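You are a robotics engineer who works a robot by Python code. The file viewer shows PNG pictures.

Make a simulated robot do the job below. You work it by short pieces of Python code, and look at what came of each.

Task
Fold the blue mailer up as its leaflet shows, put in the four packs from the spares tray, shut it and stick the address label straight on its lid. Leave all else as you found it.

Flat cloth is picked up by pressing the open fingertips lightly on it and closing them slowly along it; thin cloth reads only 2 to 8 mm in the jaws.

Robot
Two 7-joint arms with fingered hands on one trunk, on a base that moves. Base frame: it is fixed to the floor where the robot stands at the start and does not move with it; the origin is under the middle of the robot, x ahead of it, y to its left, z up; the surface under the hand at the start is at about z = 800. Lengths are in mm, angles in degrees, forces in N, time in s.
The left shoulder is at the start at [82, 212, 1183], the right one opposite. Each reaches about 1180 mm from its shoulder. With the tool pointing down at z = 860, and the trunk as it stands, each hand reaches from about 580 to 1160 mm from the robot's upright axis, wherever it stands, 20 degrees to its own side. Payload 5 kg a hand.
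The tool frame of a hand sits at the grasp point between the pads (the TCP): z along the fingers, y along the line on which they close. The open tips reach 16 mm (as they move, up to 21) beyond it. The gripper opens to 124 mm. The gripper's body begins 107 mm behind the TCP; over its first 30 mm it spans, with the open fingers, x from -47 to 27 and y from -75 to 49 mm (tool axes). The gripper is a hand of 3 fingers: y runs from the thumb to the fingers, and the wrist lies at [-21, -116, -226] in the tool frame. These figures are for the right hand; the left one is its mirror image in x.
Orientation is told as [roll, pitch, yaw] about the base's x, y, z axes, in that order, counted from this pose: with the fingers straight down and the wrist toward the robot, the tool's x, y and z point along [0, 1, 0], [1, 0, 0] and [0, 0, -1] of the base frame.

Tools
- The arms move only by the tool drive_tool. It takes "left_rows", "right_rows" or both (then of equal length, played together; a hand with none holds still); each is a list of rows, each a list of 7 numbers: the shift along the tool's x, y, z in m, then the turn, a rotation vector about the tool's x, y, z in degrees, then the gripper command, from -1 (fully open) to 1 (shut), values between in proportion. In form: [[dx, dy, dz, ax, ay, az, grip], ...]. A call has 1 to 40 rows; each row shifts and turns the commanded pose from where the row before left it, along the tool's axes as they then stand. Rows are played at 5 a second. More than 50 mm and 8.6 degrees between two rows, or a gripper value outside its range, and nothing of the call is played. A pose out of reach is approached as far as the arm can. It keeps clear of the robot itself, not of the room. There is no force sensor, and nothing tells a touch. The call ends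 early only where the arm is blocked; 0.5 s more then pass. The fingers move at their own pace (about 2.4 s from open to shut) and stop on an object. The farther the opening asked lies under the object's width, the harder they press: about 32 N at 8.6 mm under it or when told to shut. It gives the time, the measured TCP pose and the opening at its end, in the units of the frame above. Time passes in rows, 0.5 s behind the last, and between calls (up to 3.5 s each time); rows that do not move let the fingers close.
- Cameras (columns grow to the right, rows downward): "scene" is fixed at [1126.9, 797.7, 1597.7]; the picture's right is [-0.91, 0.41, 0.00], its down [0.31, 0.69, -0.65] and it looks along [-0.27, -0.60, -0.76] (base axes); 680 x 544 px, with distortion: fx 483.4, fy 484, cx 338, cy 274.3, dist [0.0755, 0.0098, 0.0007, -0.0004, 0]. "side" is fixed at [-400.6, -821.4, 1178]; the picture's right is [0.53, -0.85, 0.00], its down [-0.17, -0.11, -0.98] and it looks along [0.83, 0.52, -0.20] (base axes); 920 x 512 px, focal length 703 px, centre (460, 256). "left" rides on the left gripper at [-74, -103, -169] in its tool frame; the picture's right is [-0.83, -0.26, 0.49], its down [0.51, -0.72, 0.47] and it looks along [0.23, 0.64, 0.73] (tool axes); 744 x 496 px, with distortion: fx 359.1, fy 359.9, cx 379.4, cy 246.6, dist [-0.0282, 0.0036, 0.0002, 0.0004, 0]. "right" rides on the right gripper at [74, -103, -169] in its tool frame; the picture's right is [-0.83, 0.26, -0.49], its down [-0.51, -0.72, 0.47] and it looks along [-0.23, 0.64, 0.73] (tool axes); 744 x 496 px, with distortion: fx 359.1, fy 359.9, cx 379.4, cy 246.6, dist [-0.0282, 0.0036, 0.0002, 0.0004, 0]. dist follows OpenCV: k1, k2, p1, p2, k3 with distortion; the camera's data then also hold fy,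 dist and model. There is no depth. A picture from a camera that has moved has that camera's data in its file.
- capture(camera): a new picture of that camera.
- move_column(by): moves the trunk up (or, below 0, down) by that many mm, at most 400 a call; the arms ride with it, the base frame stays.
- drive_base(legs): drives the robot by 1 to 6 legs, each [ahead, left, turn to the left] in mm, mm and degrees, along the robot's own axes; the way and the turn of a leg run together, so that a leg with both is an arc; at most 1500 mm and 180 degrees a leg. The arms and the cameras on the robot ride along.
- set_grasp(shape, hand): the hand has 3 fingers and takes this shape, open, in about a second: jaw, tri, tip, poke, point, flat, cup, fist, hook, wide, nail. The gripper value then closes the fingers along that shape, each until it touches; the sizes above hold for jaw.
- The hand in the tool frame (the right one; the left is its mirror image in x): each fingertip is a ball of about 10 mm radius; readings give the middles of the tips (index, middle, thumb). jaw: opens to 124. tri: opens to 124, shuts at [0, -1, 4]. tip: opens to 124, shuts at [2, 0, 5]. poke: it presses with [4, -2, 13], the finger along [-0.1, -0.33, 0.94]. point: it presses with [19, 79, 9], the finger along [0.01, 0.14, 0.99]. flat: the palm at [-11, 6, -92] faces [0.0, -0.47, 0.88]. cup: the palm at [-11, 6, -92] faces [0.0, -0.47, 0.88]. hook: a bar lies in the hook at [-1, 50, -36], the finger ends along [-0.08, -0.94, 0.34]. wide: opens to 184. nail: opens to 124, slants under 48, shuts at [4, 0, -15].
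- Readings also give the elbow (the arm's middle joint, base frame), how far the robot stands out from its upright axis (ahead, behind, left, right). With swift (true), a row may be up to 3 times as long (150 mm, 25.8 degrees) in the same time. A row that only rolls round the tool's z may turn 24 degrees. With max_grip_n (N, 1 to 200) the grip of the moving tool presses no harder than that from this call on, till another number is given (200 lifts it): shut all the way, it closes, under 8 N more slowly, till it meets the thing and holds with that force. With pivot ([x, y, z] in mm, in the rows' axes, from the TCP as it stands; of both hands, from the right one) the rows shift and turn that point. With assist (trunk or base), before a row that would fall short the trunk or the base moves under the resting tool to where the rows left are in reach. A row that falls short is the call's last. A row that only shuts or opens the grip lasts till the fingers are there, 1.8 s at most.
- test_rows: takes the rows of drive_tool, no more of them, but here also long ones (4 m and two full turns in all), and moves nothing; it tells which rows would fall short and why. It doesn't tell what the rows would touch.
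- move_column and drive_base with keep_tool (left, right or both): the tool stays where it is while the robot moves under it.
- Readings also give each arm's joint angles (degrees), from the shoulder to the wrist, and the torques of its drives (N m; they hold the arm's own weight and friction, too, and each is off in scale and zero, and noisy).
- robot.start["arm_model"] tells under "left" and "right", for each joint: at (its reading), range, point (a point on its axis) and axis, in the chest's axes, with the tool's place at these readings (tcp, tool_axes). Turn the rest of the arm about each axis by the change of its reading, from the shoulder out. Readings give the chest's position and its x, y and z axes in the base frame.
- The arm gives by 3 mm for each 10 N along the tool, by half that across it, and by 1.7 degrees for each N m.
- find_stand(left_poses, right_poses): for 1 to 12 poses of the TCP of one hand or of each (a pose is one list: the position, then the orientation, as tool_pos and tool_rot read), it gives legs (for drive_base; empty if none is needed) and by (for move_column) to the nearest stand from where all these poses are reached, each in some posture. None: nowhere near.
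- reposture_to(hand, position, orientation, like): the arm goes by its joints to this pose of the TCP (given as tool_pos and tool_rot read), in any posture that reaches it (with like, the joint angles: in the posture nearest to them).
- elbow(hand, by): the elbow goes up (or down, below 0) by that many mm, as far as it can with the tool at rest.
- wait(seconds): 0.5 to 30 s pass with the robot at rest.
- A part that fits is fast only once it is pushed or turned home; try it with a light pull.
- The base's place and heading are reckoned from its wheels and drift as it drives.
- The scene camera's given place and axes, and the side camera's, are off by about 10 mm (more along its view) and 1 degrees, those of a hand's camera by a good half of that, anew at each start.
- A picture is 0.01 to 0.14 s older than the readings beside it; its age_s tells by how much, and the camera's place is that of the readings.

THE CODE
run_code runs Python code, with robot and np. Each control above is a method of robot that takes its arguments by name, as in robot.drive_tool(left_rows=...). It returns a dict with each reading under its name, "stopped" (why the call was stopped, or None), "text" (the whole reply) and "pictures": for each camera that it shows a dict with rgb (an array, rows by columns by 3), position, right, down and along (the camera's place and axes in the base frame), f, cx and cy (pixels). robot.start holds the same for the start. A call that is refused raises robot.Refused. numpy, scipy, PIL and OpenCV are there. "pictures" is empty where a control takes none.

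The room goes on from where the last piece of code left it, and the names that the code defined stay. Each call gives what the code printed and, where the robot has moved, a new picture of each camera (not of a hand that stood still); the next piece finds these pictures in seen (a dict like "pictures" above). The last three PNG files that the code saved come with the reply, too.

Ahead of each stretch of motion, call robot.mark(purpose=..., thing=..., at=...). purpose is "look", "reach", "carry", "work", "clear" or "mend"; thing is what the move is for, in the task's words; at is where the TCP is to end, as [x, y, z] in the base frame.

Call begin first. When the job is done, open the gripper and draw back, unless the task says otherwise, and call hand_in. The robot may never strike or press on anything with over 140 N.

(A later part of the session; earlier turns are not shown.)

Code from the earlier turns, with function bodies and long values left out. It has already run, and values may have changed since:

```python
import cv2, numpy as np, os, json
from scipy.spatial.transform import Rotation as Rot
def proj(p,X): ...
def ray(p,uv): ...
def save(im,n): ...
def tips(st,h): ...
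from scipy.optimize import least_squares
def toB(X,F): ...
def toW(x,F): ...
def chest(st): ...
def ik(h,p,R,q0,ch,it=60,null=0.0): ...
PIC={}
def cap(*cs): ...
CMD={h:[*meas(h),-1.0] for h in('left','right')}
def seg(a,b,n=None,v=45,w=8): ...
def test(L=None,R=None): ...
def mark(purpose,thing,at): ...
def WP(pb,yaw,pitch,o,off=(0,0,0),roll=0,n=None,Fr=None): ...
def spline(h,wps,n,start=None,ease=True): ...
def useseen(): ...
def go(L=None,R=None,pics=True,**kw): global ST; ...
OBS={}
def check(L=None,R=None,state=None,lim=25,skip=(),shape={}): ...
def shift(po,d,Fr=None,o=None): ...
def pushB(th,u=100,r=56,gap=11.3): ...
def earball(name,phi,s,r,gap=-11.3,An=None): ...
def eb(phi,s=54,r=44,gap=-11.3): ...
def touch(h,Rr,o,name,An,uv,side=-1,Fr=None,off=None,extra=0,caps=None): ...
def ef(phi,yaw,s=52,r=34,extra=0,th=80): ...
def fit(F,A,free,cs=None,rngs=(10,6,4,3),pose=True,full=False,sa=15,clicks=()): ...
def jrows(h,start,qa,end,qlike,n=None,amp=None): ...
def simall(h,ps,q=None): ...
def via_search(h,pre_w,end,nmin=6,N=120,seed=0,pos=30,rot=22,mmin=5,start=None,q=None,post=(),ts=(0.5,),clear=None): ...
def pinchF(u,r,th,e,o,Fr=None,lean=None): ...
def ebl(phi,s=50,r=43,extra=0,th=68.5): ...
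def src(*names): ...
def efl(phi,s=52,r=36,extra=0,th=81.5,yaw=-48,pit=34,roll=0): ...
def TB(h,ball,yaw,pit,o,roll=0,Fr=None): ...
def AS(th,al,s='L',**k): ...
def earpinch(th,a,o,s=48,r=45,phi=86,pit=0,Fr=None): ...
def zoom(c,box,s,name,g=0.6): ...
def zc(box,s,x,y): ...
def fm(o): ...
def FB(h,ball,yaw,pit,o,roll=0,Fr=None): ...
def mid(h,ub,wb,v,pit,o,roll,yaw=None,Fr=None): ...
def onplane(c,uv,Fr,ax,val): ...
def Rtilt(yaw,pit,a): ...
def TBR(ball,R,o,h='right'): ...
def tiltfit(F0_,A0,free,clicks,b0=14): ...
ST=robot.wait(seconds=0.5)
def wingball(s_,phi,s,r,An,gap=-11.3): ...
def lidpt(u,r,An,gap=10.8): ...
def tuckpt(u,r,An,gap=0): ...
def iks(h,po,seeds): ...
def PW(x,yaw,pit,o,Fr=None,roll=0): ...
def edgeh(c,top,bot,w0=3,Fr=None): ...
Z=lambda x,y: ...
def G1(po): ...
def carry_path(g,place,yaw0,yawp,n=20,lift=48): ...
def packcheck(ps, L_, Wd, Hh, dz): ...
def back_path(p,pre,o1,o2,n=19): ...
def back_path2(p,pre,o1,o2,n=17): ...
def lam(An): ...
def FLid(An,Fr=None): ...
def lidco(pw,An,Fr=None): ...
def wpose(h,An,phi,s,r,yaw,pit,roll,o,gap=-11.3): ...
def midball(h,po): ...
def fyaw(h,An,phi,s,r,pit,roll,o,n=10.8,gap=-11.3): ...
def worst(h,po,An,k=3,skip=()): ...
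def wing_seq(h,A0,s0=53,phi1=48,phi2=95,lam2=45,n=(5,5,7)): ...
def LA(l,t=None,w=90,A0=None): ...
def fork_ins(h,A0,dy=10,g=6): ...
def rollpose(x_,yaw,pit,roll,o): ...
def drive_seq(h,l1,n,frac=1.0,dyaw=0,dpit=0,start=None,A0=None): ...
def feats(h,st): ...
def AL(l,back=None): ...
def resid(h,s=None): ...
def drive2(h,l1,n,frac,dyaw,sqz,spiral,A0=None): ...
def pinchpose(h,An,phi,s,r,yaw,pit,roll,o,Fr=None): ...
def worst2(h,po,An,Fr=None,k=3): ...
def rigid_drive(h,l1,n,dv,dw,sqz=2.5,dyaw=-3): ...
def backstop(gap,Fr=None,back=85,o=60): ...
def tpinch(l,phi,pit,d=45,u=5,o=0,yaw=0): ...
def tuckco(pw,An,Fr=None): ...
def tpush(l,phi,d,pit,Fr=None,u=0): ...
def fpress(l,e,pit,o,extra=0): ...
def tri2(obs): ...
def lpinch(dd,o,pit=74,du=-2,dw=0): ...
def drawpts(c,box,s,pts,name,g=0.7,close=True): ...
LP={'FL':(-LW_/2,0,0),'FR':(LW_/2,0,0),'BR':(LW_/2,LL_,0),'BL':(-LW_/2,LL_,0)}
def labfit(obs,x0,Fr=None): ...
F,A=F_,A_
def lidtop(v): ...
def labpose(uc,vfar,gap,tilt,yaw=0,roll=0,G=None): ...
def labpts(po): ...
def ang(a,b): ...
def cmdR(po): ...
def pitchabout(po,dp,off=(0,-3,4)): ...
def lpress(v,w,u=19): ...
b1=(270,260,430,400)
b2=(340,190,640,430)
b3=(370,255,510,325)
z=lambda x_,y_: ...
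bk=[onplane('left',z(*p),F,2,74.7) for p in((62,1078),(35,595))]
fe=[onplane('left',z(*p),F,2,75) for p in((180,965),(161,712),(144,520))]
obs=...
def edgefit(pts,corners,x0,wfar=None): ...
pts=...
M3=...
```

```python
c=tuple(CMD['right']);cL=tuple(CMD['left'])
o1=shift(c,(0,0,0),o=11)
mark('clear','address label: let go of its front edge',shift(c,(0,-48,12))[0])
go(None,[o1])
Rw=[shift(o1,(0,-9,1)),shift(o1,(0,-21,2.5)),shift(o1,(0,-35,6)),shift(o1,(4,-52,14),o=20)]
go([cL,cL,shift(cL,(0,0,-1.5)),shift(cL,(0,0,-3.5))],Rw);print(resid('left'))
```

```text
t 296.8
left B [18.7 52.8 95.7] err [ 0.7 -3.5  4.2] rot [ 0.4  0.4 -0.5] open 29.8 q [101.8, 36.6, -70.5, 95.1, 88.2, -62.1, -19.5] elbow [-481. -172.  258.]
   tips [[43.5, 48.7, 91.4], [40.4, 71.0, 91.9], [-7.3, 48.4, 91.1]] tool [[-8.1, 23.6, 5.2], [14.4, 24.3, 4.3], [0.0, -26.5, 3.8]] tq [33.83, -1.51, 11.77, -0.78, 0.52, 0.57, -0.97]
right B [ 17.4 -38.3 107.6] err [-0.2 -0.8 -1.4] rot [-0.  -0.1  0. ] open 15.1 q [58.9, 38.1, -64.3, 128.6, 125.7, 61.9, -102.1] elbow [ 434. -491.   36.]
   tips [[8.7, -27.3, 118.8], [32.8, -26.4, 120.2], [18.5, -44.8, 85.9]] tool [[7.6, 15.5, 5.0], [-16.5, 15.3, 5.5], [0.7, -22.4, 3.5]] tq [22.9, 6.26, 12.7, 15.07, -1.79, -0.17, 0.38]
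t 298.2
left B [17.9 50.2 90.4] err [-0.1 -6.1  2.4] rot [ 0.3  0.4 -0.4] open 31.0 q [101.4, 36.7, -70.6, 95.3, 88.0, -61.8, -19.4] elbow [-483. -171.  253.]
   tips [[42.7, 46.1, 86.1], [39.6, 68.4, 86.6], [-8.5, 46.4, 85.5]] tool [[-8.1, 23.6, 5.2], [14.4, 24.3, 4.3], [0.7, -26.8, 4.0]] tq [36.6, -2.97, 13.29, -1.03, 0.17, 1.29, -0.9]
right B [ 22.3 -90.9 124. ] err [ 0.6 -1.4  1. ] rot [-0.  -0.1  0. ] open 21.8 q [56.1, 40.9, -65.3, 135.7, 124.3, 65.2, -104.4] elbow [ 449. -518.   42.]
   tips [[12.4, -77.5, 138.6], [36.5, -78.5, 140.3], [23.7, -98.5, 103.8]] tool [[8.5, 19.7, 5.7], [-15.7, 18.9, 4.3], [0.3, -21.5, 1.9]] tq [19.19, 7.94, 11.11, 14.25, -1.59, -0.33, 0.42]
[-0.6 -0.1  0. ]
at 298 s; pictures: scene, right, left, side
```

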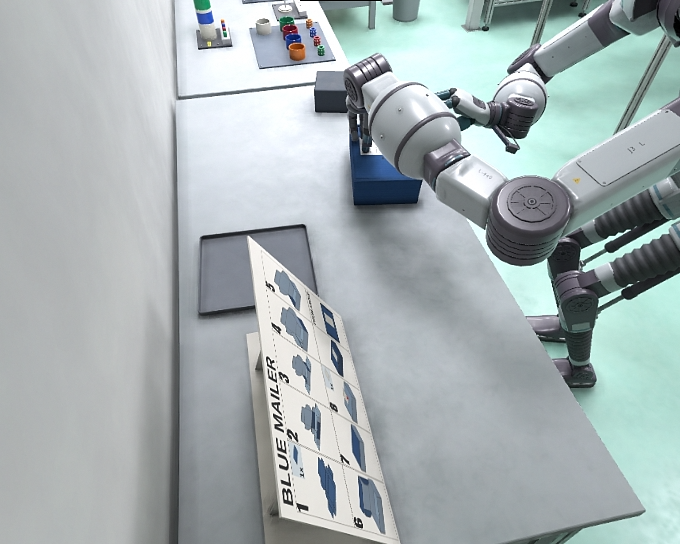

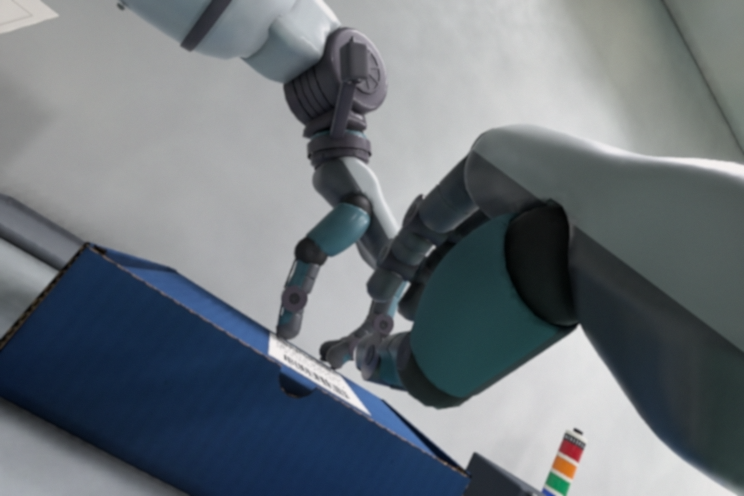

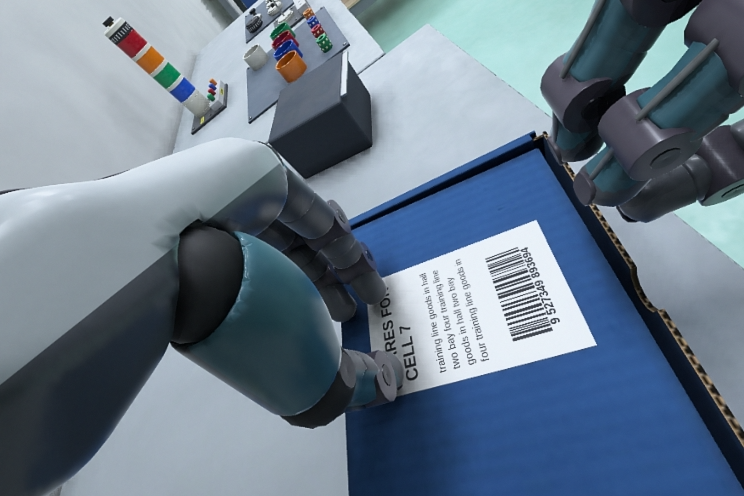

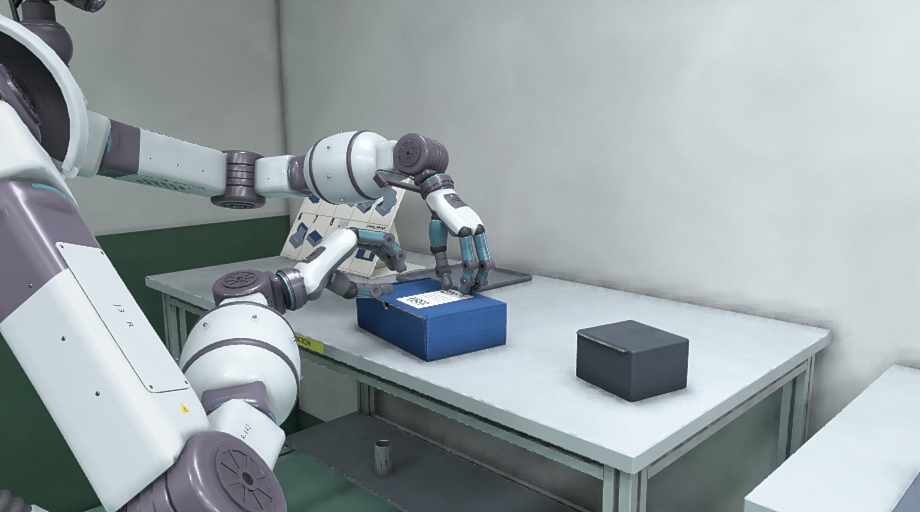

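```python
cap()
for c in ['left','right','scene']:
    save(PIC[c]['rgb'],c+'_now.png')
print(toB(tips(ST,'left'),F).round(1), toB(tips(ST,'right'),F).round(1))
print(resid('left'), resid('right'))
print(ST['text'])
```

```text
[[42.7 46.1 86.1]
 [39.6 68.4 86.6]
 [-8.5 46.4 85.5]] [[ 12.4 -77.5 138.6]
 [ 36.5 -78.5 140.3]
 [ 23.7 -98.5 103.8]]
[-0.6 -0.1  0. ] [-0.8  0.   0. ]
t: 298.2
left_tool_pos: [619.7, -166.5, 892.3]
left_tool_rot: [-1.0, -1.8, -103.5]
left_opening: 31.0
left_shape: jaw
left_fingertips: [[-8.1, 23.6, 5.2], [14.4, 24.3, 4.3], [0.7, -26.8, 4.0]]
left_joint angles: [101.4, 36.7, -70.6, 95.3, 88.0, -61.8, -19.4]
left_joint torques: [36.6, -2.97, 13.29, -1.03, 0.17, 1.29, -0.9]
left_elbow: [612.3, 380.9, 1055.1]
right_tool_pos: [488.2, -115.1, 925.9]
right_tool_rot: [-9.8, -64.0, -13.0]
right_opening: 21.8
right_shape: jaw
right_fingertips: [[8.5, 19.7, 5.7], [-15.7, 18.9, 4.3], [0.3, -21.5, 1.9]]
right_joint angles: [56.1, 40.9, -65.3, 135.7, 124.3, 65.2, -104.4]
right_joint torques: [19.19, 7.94, 11.11, 14.25, -1.59, -0.33, 0.42]
right_elbow: [-72.2, -340.1, 843.6]
left joints allow a turn about the tool's z of: [150.0, -180.0]
right joints allow a turn about the tool's z of: [160.0, -70.0]
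trunk travel left (down, up): [-377.0, 186.0]
robot x, y, heading: [-35.9, 221.8, -31.7]
stands out: [812.0, 278.0, 562.0, 589.0]
chest position: [22.9, 187.7, 1194.3]
chest axes: [[0.7314, -0.446, -0.5158], [0.5205, 0.8538, -0.0002], [0.4405, -0.2683, 0.8567]]
at 298 s; pictures: left_now.png, right_now.png, scene_now.png
```

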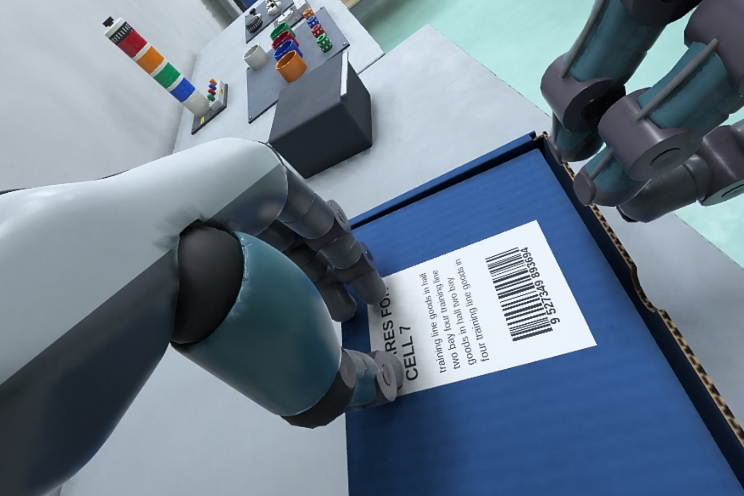

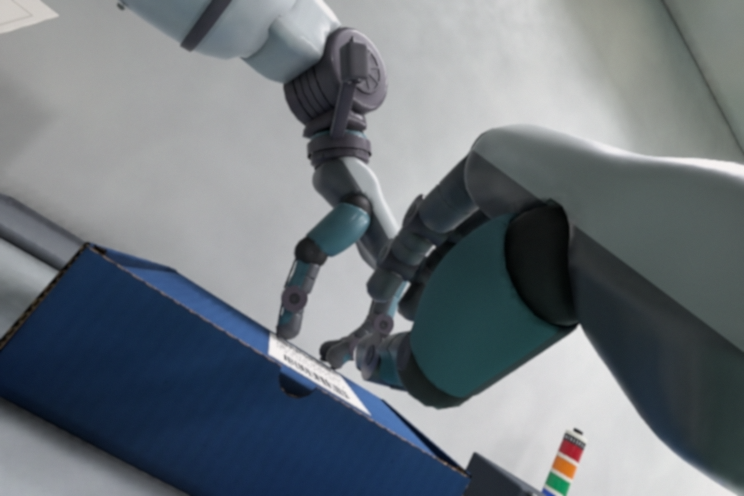

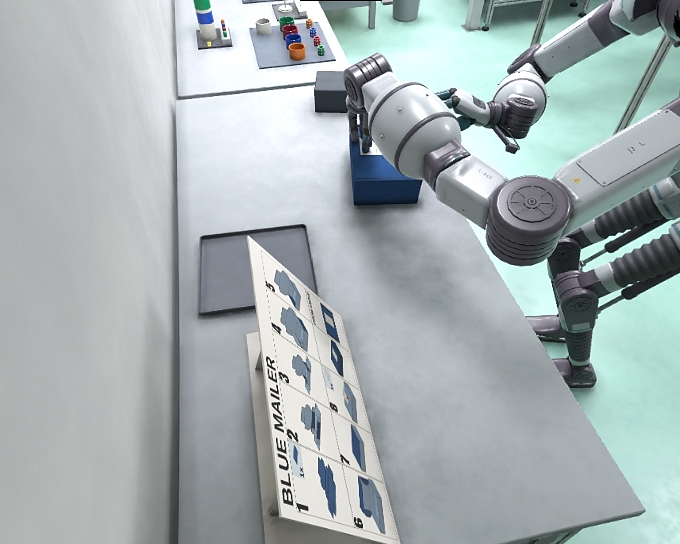

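```python
zoom('left',(480,110,680,380),4,'z1',g=0.7)
zoom('left',(330,250,450,420),6,'z2',g=0.7)
for nm,uv,h in [('FL',(597,345),74.2),('FR',(536,220),74.2),('Ledge',(403,394),76),('Redge',(383,277),76)]:
    print(nm,onplane('left',uv,F,2,h).round(1))
for uv in [(540,148),(600,250),(680,385),(743,490)]:
    print('lid front',onplane('left',uv,F,2,73).round(1))
for uv in [(346,420),(349,490),(342,330)]:
    print('lid back',onplane('left',uv,F,2,76.5).round(1))
for uv in [(538,149),(450,189),(360,229)]:
    print('lid right',onplane('left',uv,F,2,75).round(1))
```

```text
FL [-20.3 -55.3  74.2]
FR [ 54.8 -56.   74.2]
Ledge [-18.7  40.9  76. ]
Redge [56.7 43.3 76. ]
lid front [106.7 -77.9  73. ]
lid front [ 24.  -76.5  73. ]
lid front [-43.1 -76.2  73. ]
lid front [-78.  -76.4  73. ]
lid back [-24.3  77.1  76.5]
lid back [-57.1  77.3  76.5]
lid back [29.7 76.9 76.5]
lid right [104.7 -76.2  75. ]
lid right [105.3 -15.7  75. ]
lid right [106.9  57.5  75. ]
at 298 s; pictures: z1.png, z2.png
```

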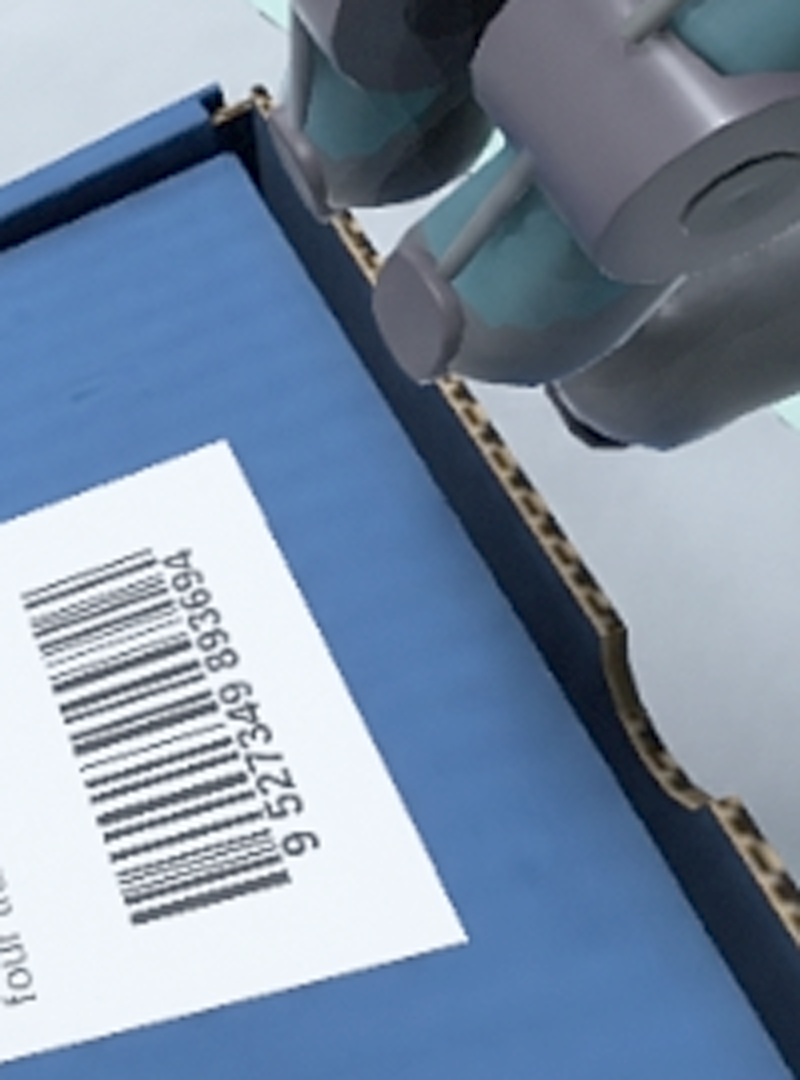

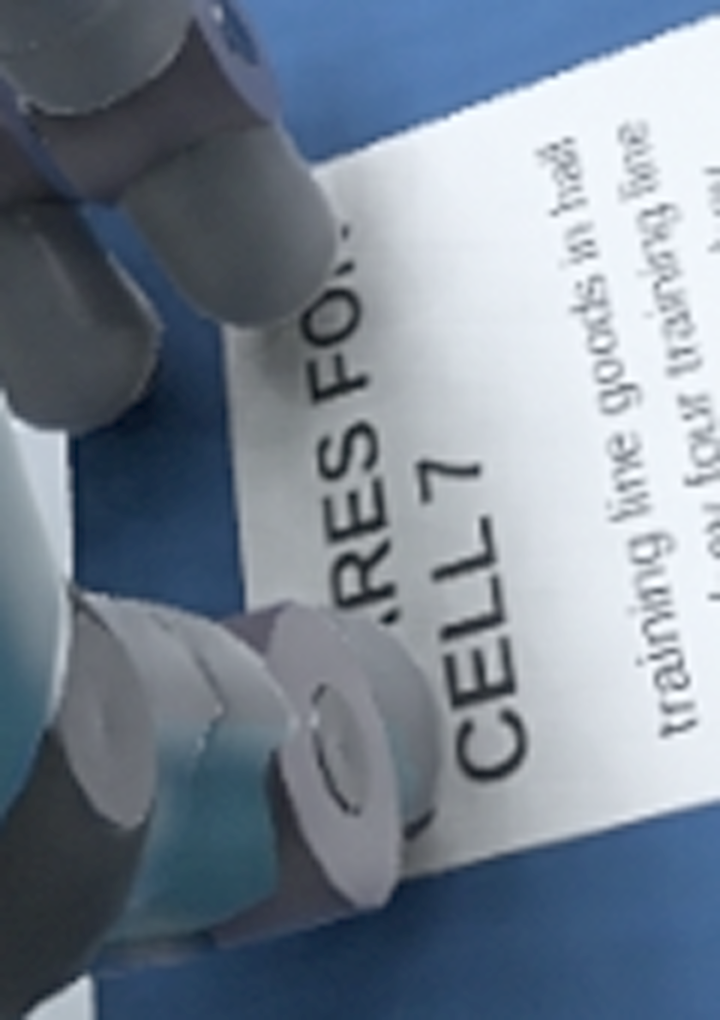

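```python
cR=tuple(CMD['right']);cLn=tuple(CMD['left'])
print(toB(cLn[0],F),toB(lpress(48.5,83.5)[0],F))
L=seg(cLn,lpress(48.5,81.3),2)+[lpress(48.5,81.3)]+[lpress(47,91),lpress(36,96),lpress(16,96),lpress(4,91),lpress(2,85),lpress(2,81.5),lpress(2,80.3)]
print(len(L))
for tgt in [(170,-150,220),(220,-130,230),(150,-120,240)]:
    d=np.array(tgt)-toB(cR[0],F)
    R=spline('right',[shift(cR,(25,-18,18),o=35),shift(cR,d,o=124)],len(L))
    print(tgt,len(R));check(L,R,(F,A),25,skip=('packs','label'))
```

```text
[18.  56.3 88. ] [18.  56.3 88. ]
10
(170, -150, 220) 10
  near ('left', 'idx', 'lid') 0.8 row 1
  near ('left', 'mid', 'back') 1.2 row 1
  near ('left', 'mid', 'lid') 1.1 row 9
  near ('left', 'thb', 'lid') -2.8 row 9
  joints {'left': (38, 6, array([100.,  41., -71., 106.,  80., -57.,  -8.])), 'right': (0, 4, array([  55.,   53.,  -61.,  144.,  129.,   66., -102.]))} {'left': array([ 99.,  41., -71., 106.,  79., -57.,  -8.]), 'right': array([ 54.,  70., -54., 144., 134.,  63., -91.])}
(220, -130, 230) 10
  near ('left', 'idx', 'lid') 0.8 row 1
  near ('left', 'mid', 'back') 1.2 row 1
  near ('left', 'mid', 'lid') 1.1 row 9
  near ('left', 'thb', 'lid') -2.8 row 9
  joints {'left': (38, 6, array([100.,  41., -71., 106.,  80., -57.,  -8.])), 'right': (0, 3, array([  55.,   52.,  -61.,  144.,  129.,   65., -102.]))} {'left': array([ 99.,  41., -71., 106.,  79., -57.,  -8.]), 'right': array([ 55.,  77., -51., 144., 136.,  58., -83.])}
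(150, -120, 240) 10
  near ('left', 'idx', 'lid') 0.8 row 1
  near ('left', 'mid', 'back') 1.2 row 1
  near ('left', 'mid', 'lid') 1.1 row 9
  near ('left', 'thb', 'lid') -2.8 row 9
  joints {'left': (38, 6, array([100.,  41., -71., 106.,  80., -57.,  -8.])), 'right': (0, 4, array([  56.,   51.,  -61.,  144.,  130.,   66., -103.]))} {'left': array([ 99.,  41., -71., 106.,  79., -57.,  -8.]), 'right': array([ 60.,  64., -54., 144., 142.,  63., -99.])}
at 298 s; pictures: none, as the robot has not moved
```

```python
Rr=F[:3,:3].T@cR[1];print(Rr.round(2))
ch=chest(ST);q0=np.array(ST['right_joint angles'])
best=[]
for yaw in (-20,0,20,40,60):
  for pitch in (30,45,64):
    for tgt in [(170,-130,200),(220,-100,200),(260,-130,200),(200,-80,240),(280,-100,180),(280,-160,160)]:
        w=WP(tgt,yaw,pitch,124)
        R=spline('right',[shift(cR,(28,-10,14),o=35),w],10)
        if len(R)>11: continue
        q=q0.copy();mm=99
        for po in R:
            q,e,m,el=ik('right',po[0],po[1],q,ch);mm=min(mm,m)
        best.append((round(mm,1),round(m,1),yaw,pitch,tgt,np.round(q)))
best.sort(key=lambda t:(-t[0],-t[1]))
for b in best[:15]:print(b)
```

```text
[[-1.  -0.1  0. ]
 [-0.   0.4  0.9]
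 [-0.1  0.9 -0.4]]
(np.float64(4.0), np.float64(30.7), 60, 64, (200, -80, 240), array([ 87.,  76., -70., 113.,  19.,  37.,  59.]))
(np.float64(3.9), np.float64(38.4), 60, 64, (280, -100, 180), array([ 71.,  78., -59., 106.,  16.,  49.,  59.]))
(np.float64(3.8), np.float64(31.7), 60, 64, (220, -100, 200), array([ 77.,  77., -64., 112.,  18.,  41.,  56.]))
(np.float64(3.6), np.float64(32.8), 60, 64, (280, -160, 160), array([ 61.,  84., -55., 111.,  21.,  51.,  51.]))
(np.float64(3.6), np.float64(25.4), 40, 64, (280, -100, 180), array([ 57.,  84., -51., 119.,  48.,  32.,  24.]))
(np.float64(3.5), np.float64(17.9), 40, 64, (200, -80, 240), array([ 61.,  78., -45., 126.,  60.,  17.,  14.]))
(np.float64(3.3), np.float64(19.1), 40, 64, (220, -100, 200), array([ 58.,  81., -49., 125.,  57.,  25.,  14.]))
(np.float64(3.2), np.float64(24.1), 60, 64, (170, -130, 200), array([ 75.,  78., -64., 120.,  23.,  35.,  50.]))
(np.float64(3.2), np.float64(20.7), 40, 64, (280, -160, 160), array([ 50.,  91., -52., 123.,  54.,  40.,  15.]))
(np.float64(3.1), np.float64(31.8), 60, 64, (260, -130, 200), array([ 66.,  82., -54., 112.,  18.,  46.,  57.]))
(np.float64(2.7), np.float64(19.3), 40, 64, (260, -130, 200), array([ 53.,  89., -48., 125.,  56.,  33.,  17.]))
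(np.float64(2.7), np.float64(12.8), 60, 45, (200, -80, 240), array([ 83.,  75., -54., 116., 151., -32., -72.]))
(np.float64(2.6), np.float64(34.4), 60, 45, (280, -100, 180), array([ 91.,  81., -72., 110.,  -9.,  39.,  84.]))
(np.float64(2.6), np.float64(14.0), 20, 64, (280, -100, 180), array([ 51.,  86., -49., 130.,  99.,  35., -31.]))
(np.float64(2.6), np.float64(12.2), 40, 64, (170, -130, 200), array([ 54.,  80., -47., 132.,  71.,  22.,  -4.]))
at 298 s; pictures: none, as the robot has not moved
```

```python
R=spline('right',[shift(cR,(28,-10,14),o=28),WP((250,-110,195),22,64,124)],10)
check(L,R,(F,A),25,skip=('packs','label'))
test(L,R)
```

```text
near ('left', 'idx', 'lid') 0.8 row 1
  near ('left', 'mid', 'back') 1.2 row 1
  near ('left', 'mid', 'lid') 1.1 row 9
  near ('left', 'thb', 'lid') -2.8 row 9
  joints {'left': (38, 6, array([100.,  41., -71., 106.,  80., -57.,  -8.])), 'right': (2, 3, array([ 56.,  58., -60., 142., 129.,  56., -92.]))} {'left': array([ 99.,  41., -71., 106.,  79., -57.,  -8.]), 'right': array([ 51.,  85., -48., 133., 103.,  33., -34.])}
10 rows: every row is in reach
left fingertips at the last pose, as now bent (base frame): [[566.0, -172.0, 882.0], [589.0, -175.0, 883.0], [583.0, -123.0, 879.0]]
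right fingertips at the last pose, as now bent (base frame): [[395.0, -309.0, 1012.0], [394.0, -333.0, 1012.0], [375.0, -316.0, 976.0]]
at 298 s; pictures: scene, side
```

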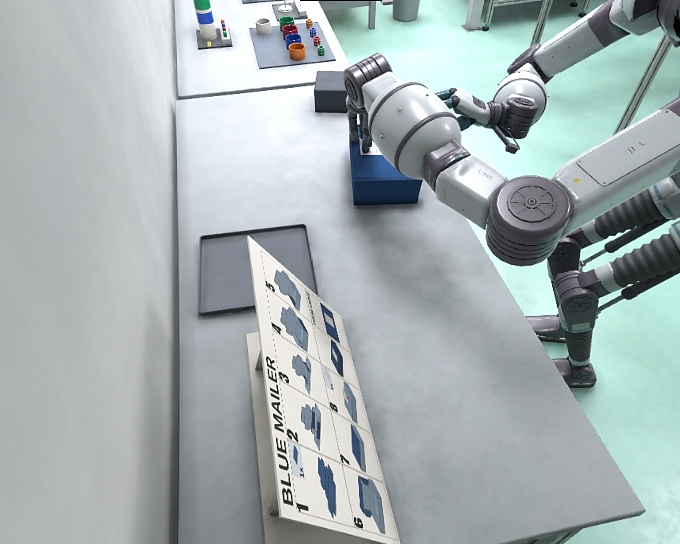

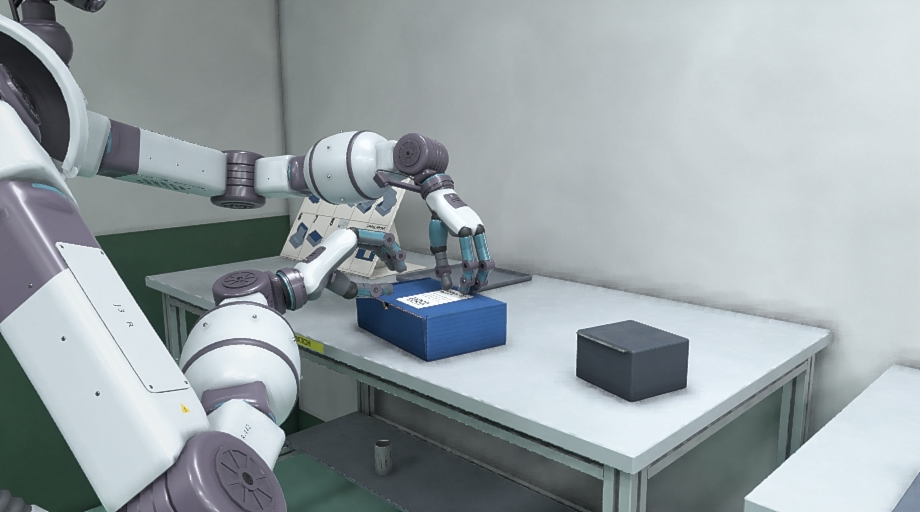

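```python
mark('work','address label',L[-1][0])
go(L,R)
print(toB(tips(ST,'left'),F).round(1));print(resid('left'))
```

```text
t 301.4
left B [17.6  5.6 89.4] err [-0.4 -4.2  4.6] rot [ 0.2  0.3 -0.1] open 30.9 q [99.8, 41.0, -71.5, 106.6, 79.1, -57.4, -7.3] elbow [-517. -190.  251.]
   tips [[42.8, 3.5, 85.7], [38.0, 25.5, 87.2], [-6.4, 0.1, 84.4]] tool [[-8.1, 23.6, 5.2], [14.4, 24.3, 4.3], [0.3, -24.9, 3.2]] tq [29.31, -0.98, 9.6, -0.79, 0.17, 0.17, -0.98]
right B [ 249.6 -110.5  195.6] err [-0.4 -0.5  0.6] rot [-0.1 -0.  -0.2] open 123.2 q [51.4, 85.2, -47.7, 133.3, 103.6, 33.2, -35.4] elbow [ 615. -674.  326.]
   tips [[228.3, -82.4, 256.8], [250.6, -72.0, 257.0], [261.3, -138.1, 129.9]] tool [[9.3, 69.9, 3.6], [-15.2, 70.7, 4.7], [-0.6, -72.2, 2.0]] tq [15.58, 25.8, 15.17, 6.75, -0.4, 1.69, 0.33]
[[42.8  3.5 85.7]
 [38.  25.5 87.2]
 [-6.4  0.1 84.4]]
[-0.3 -1.4 -0.1]
at 301 s; pictures: scene, right, left, side
```

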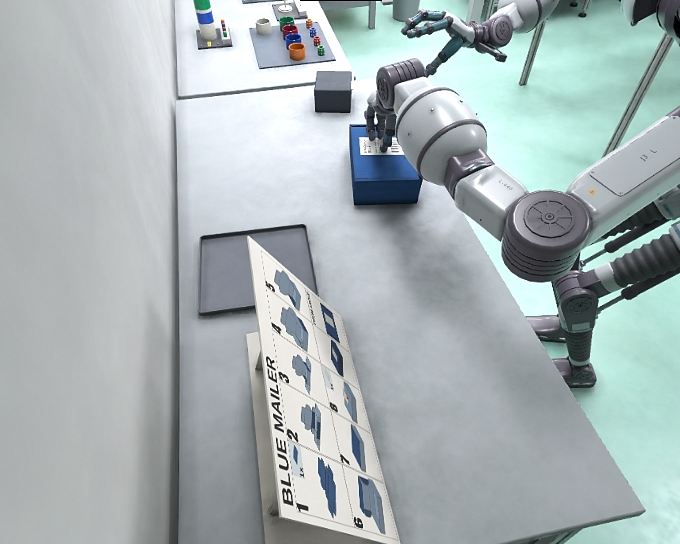

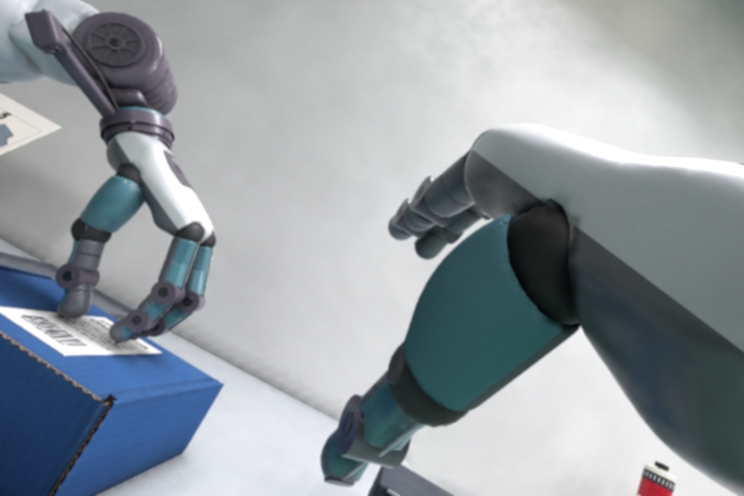

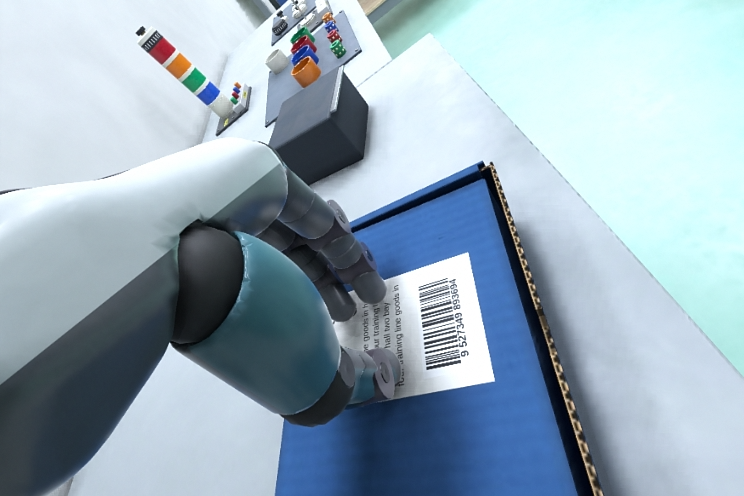

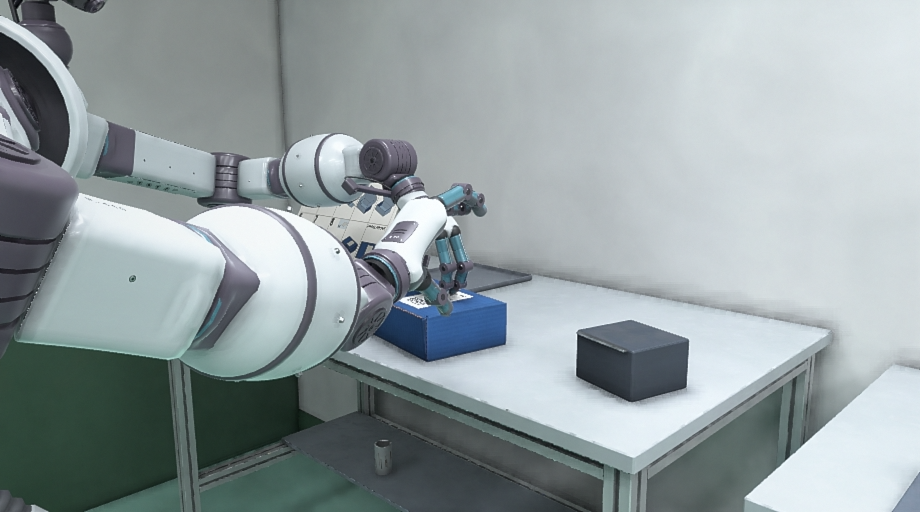

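```python
L=[lpress(1,89),lpress(-9,94),lpress(-29,94),lpress(-40,89.5),lpress(-41,84),lpress(-41,80.5),lpress(-41,79.3)]
check(L,None,(F,A),25,skip=('packs','label'))
mark('work','address label',L[-1][0])
go(L,None)
print(toB(tips(ST,'left'),F).round(1));print(resid('left'))
```

```text
near ('left', 'thb', 'lid') -2.7 row 6
  near ('left', 'idx', 'lid') 1.2 row 6
  near ('left', 'mid', 'lid') 1.2 row 6
  joints {'left': (32, 6, array([ 99.,  43., -72., 112.,  76., -57.,  -3.]))} {'left': array([ 99.,  43., -72., 112.,  76., -57.,  -3.]), 'right': array([ 51.,  85., -48., 133., 104.,  33., -35.])}
t 303.2
left B [ 16.9 -39.2  87.5] err [-1.1 -5.9  3.7] rot [ 0.1  0.3 -0.1] open 31.5 q [98.5, 42.9, -72.0, 113.2, 75.5, -57.2, -1.7] elbow [-530. -200.  246.]
   tips [[42.1, -41.2, 83.8], [37.3, -19.3, 85.3], [-7.1, -44.6, 82.5]] tool [[-8.1, 23.6, 5.2], [14.4, 24.3, 4.3], [0.3, -24.9, 3.2]] tq [29.47, -1.04, 10.2, -1.29, -0.01, 0.71, -0.93]
right B [ 249.5 -110.5  195.5] err [-0.5 -0.5  0.5] rot [-0.1 -0.1 -0.3] open 123.1 q [51.2, 85.1, -47.8, 133.1, 103.3, 33.3, -35.4] elbow [ 614. -675.  325.]
   tips [[228.2, -82.4, 256.7], [250.5, -72.1, 256.9], [261.2, -138.1, 129.8]] tool [[9.3, 69.9, 3.6], [-15.2, 70.7, 4.7], [-0.6, -72.2, 2.0]] tq [15.18, 24.78, 15.1, 6.84, -0.42, 1.65, 0.4]
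[[ 42.1 -41.2  83.8]
 [ 37.3 -19.3  85.3]
 [ -7.1 -44.6  82.5]]
[-0.3 -0.9 -0. ]
at 303 s; pictures: scene, left, side
```

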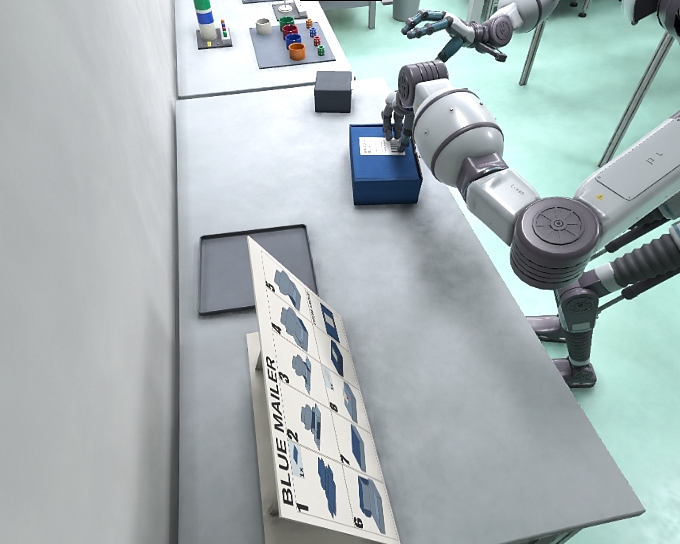

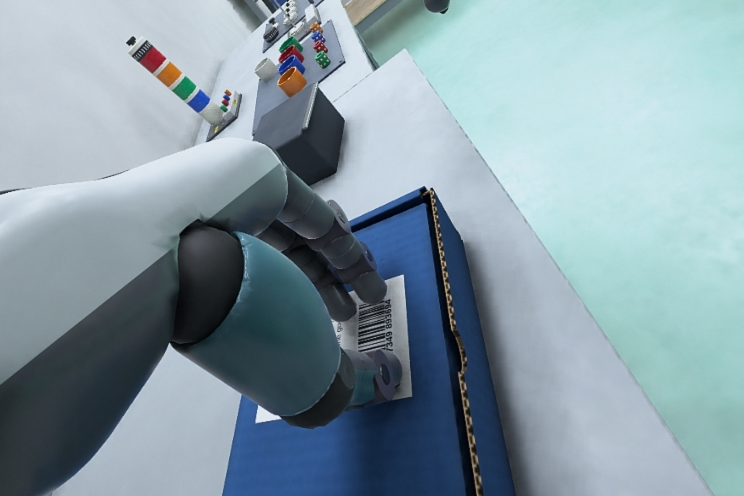

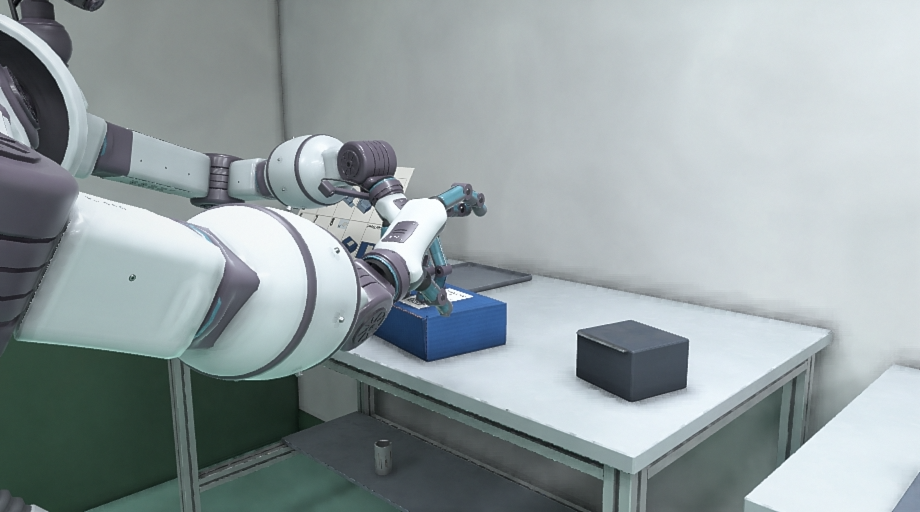

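```python
cLn=tuple(CMD['left'])
for d in [(-50,-40,150),(-70,-20,160),(-30,-50,160)]:
    L=spline('left',[shift(cLn,(0,0,22)),shift(cLn,d,o=124)],9)
    print(d,len(L));check(L,None,(F,A),60,skip=('packs','label'))
print(list(OBS))
```

```text
(-50, -40, 150) 9
  joints {'left': (24, 8, array([108.,  49., -65., 120.,  88., -66.,   1.]))} {'left': array([108.,  49., -65., 120.,  88., -66.,   1.]), 'right': array([ 51.,  85., -48., 133., 103.,  33., -35.])}
(-70, -20, 160) 9
  joints {'left': (26, 8, array([108.,  50., -64., 118.,  91., -67.,  -3.]))} {'left': array([108.,  50., -64., 118.,  91., -67.,  -3.]), 'right': array([ 51.,  85., -48., 133., 103.,  33., -35.])}
(-30, -50, 160) 9
  joints {'left': (23, 8, array([109.,  47., -65., 121.,  87., -67.,   5.]))} {'left': array([109.,  47., -65., 121.,  87., -67.,   5.]), 'right': array([ 51.,  85., -48., 133., 103.,  33., -35.])}
['leaflet', 'disp', 'label', 'tray', 'packs']
at 303 s; pictures: none, as the robot has not moved
```

```python
L=spline('left',[shift(cLn,(0,0,22)),shift(cLn,(-70,-25,160),o=124)],10)
mark('clear','blue mailer',L[-1][0])
go(L,None)
print(toB(tips(ST,'left'),F).round(1));print(resid('left'))
```

```text
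t 305.7
left B [-52.1 -61.6 241.5] err [-0.1 -3.3 -2.3] rot [ 0.3 -0.1  0. ] open 75.8 q [108.5, 50.9, -64.0, 119.4, 90.4, -66.3, -1.5] elbow [-581. -221.  323.]
   tips [[-2.6, -58.0, 240.7], [-7.6, -34.6, 240.1], [-100.4, -72.9, 233.4]] tool [[-8.5, 48.7, 4.5], [15.4, 49.4, 5.8], [0.4, -50.1, 4.1]] tq [33.1, -2.43, 14.46, -3.89, 0.44, 1.64, -0.87]
right B [ 250.1 -107.1  193.5] err [ 0.1  2.9 -1.5] rot [-0.1 -0.  -0.2] open 123.1 q [51.4, 85.3, -47.6, 133.3, 103.7, 33.2, -35.4] elbow [ 617. -675.  326.]
   tips [[228.8, -79.0, 254.7], [251.1, -68.7, 254.9], [261.8, -134.7, 127.8]] tool [[9.3, 69.9, 3.6], [-15.2, 70.7, 4.7], [-0.6, -72.2, 2.0]] tq [15.19, 24.65, 15.05, 7.02, -0.33, 1.64, 0.37]
[[  -2.6  -58.   240.7]
 [  -7.6  -34.6  240.1]
 [-100.4  -72.9  233.4]]
[0.2 0.1 0. ]
at 306 s; pictures: scene, left, side
```

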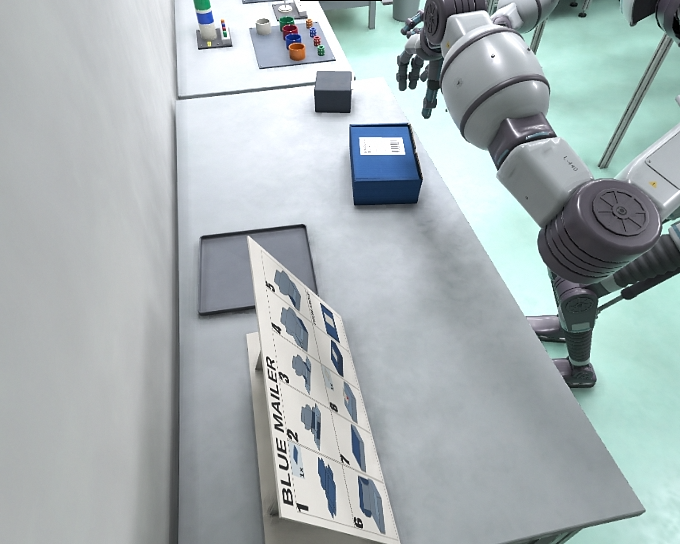

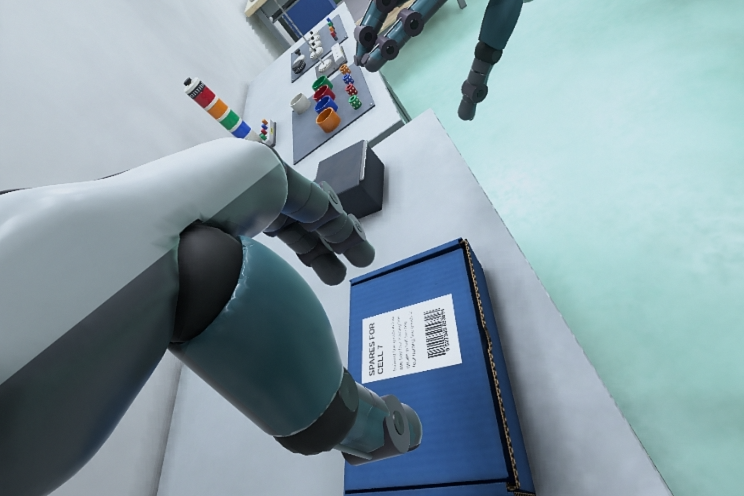

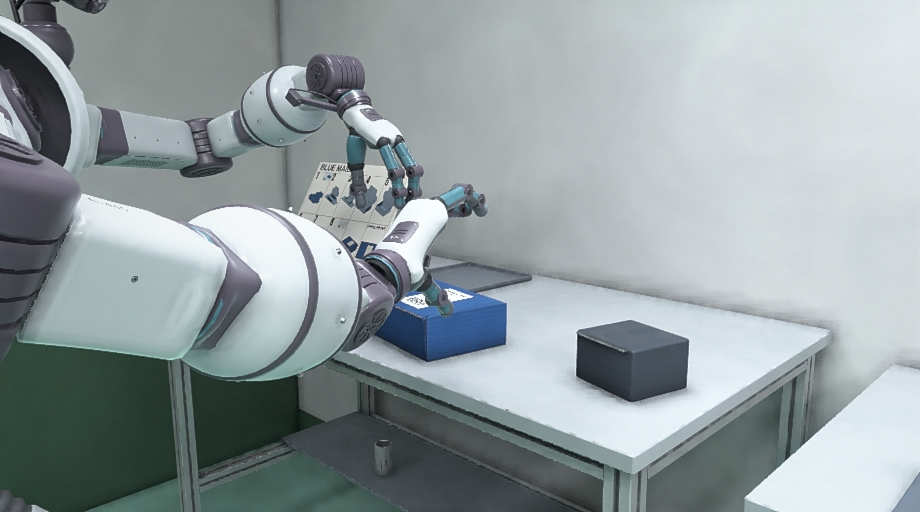

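```python
cap()
zoom('left',(330,225,550,496),4,'z1',g=0.7)
zoom('right',(0,250,300,496),3,'z2',g=0.7)
zoom('scene',(290,280,400,544),4,'z3',g=0.9)
im=PIC['left']['rgb'].astype(float)
m=((im[:,:,0]>150)&(im[:,:,1]>150)).astype(np.uint8);mk=np.zeros_like(m);cv2.fillPoly(mk,[np.array([[356,316],[458,286],[469,368],[356,390]])],1);m*=mk
cs,_=cv2.findContours(m,cv2.RETR_EXTERNAL,cv2.CHAIN_APPROX_NONE);c=max(cs,key=cv2.contourArea)
P=np.array([onplane('left',tuple(p),F,2,75.5)[:2] for p in c[:,0].astype(float)],np.float32)
print(cv2.minAreaRect(P))
for nm,uvs,h in [('back',[(350,290),(347,380),(345,485)],76.5),('front',[(462,252),(480,360),(507,482)],74)]:
    Q=np.array([onplane('left',u,F,2,h) for u in uvs]);print(nm,Q.round(1),np.degrees(np.arctan(np.polyfit(Q[:,0],Q[:,1],1)[0])))
```

```text
((18.21794891357422, -0.11729049682617188), (116.08191680908203, 76.71412658691406), 88.73483276367188)
back [[ 103.9   75.8   76.5]
 [ -12.1   76.3   76.5]
 [-111.1   75.2   76.5]] 0.1454591020228127
front [[ 101.5  -79.    74. ]
 [ -22.3  -75.1   74. ]
 [-118.6  -77.6   74. ]] -0.44997464119213865
at 306 s; pictures: z1.png, z2.png, z3.png
```

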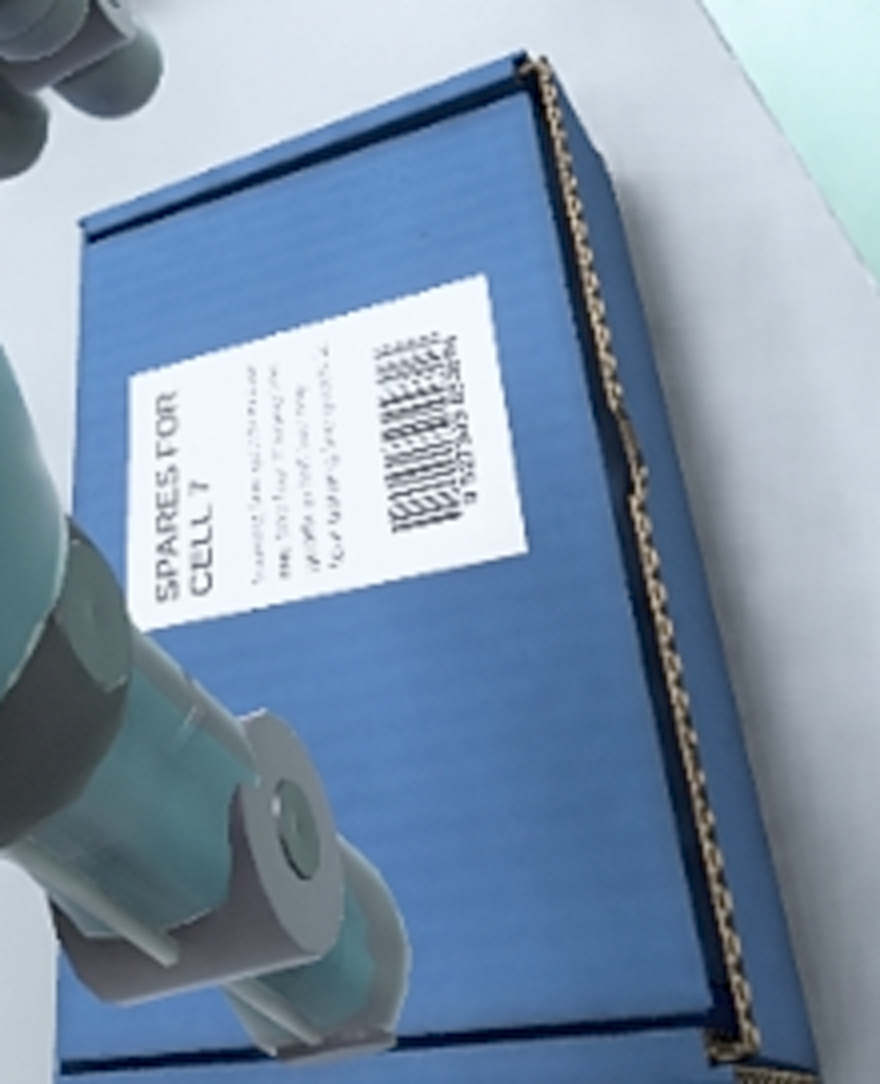

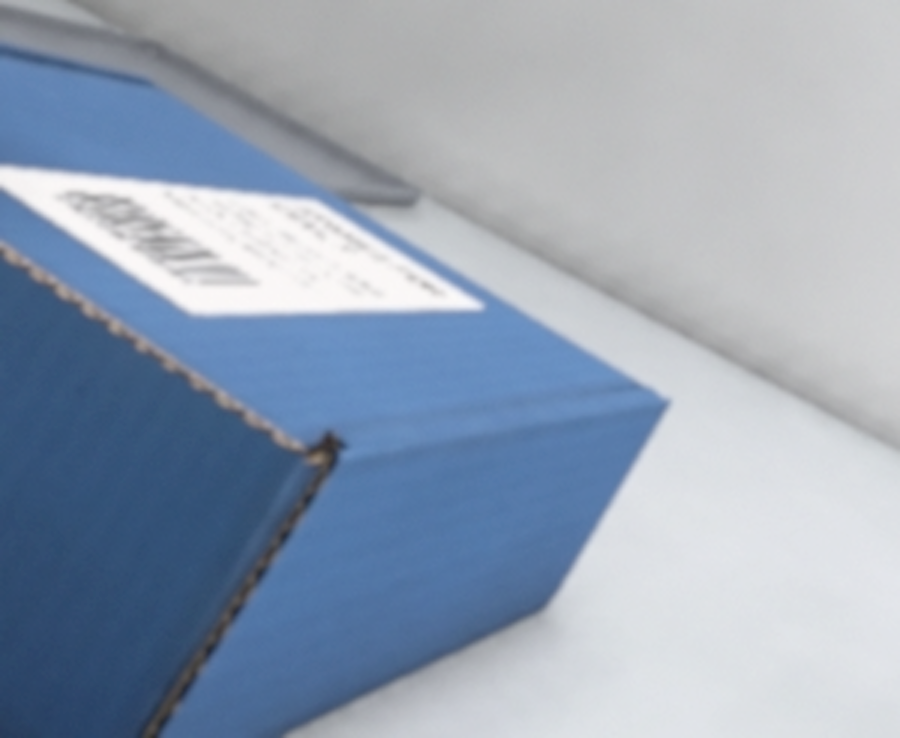

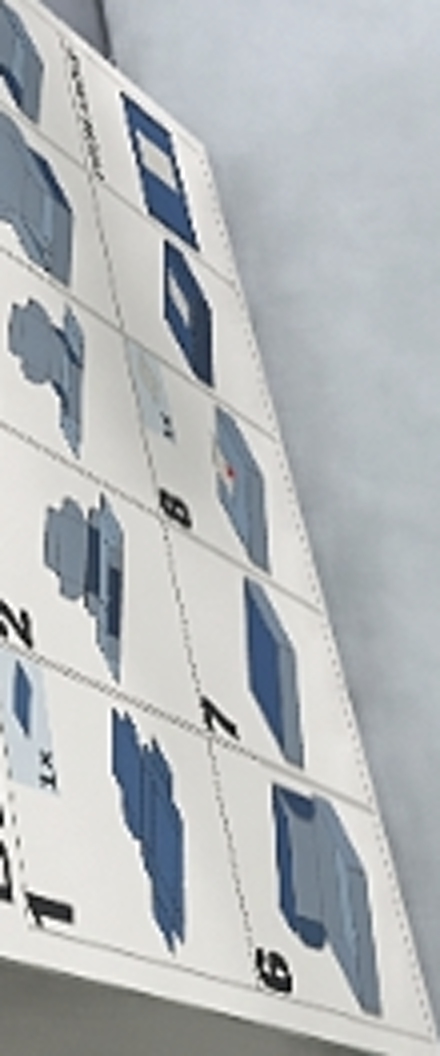

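```python
r=robot.wait(seconds=2.0)
print(r['t'],r['left_opening'],r['right_opening'])
cap()
zoom('left',(330,225,550,496),4,'z1',g=0.7)
zoom('side',(340,240,720,420),3,'z2',g=0.8)
zoom('scene',(180,60,440,330),3,'z3',g=0.9)
```

```text
308.3 118.0 123.1
at 308 s; pictures: scene, left, side, z1.png, z2.png, z3.png
```

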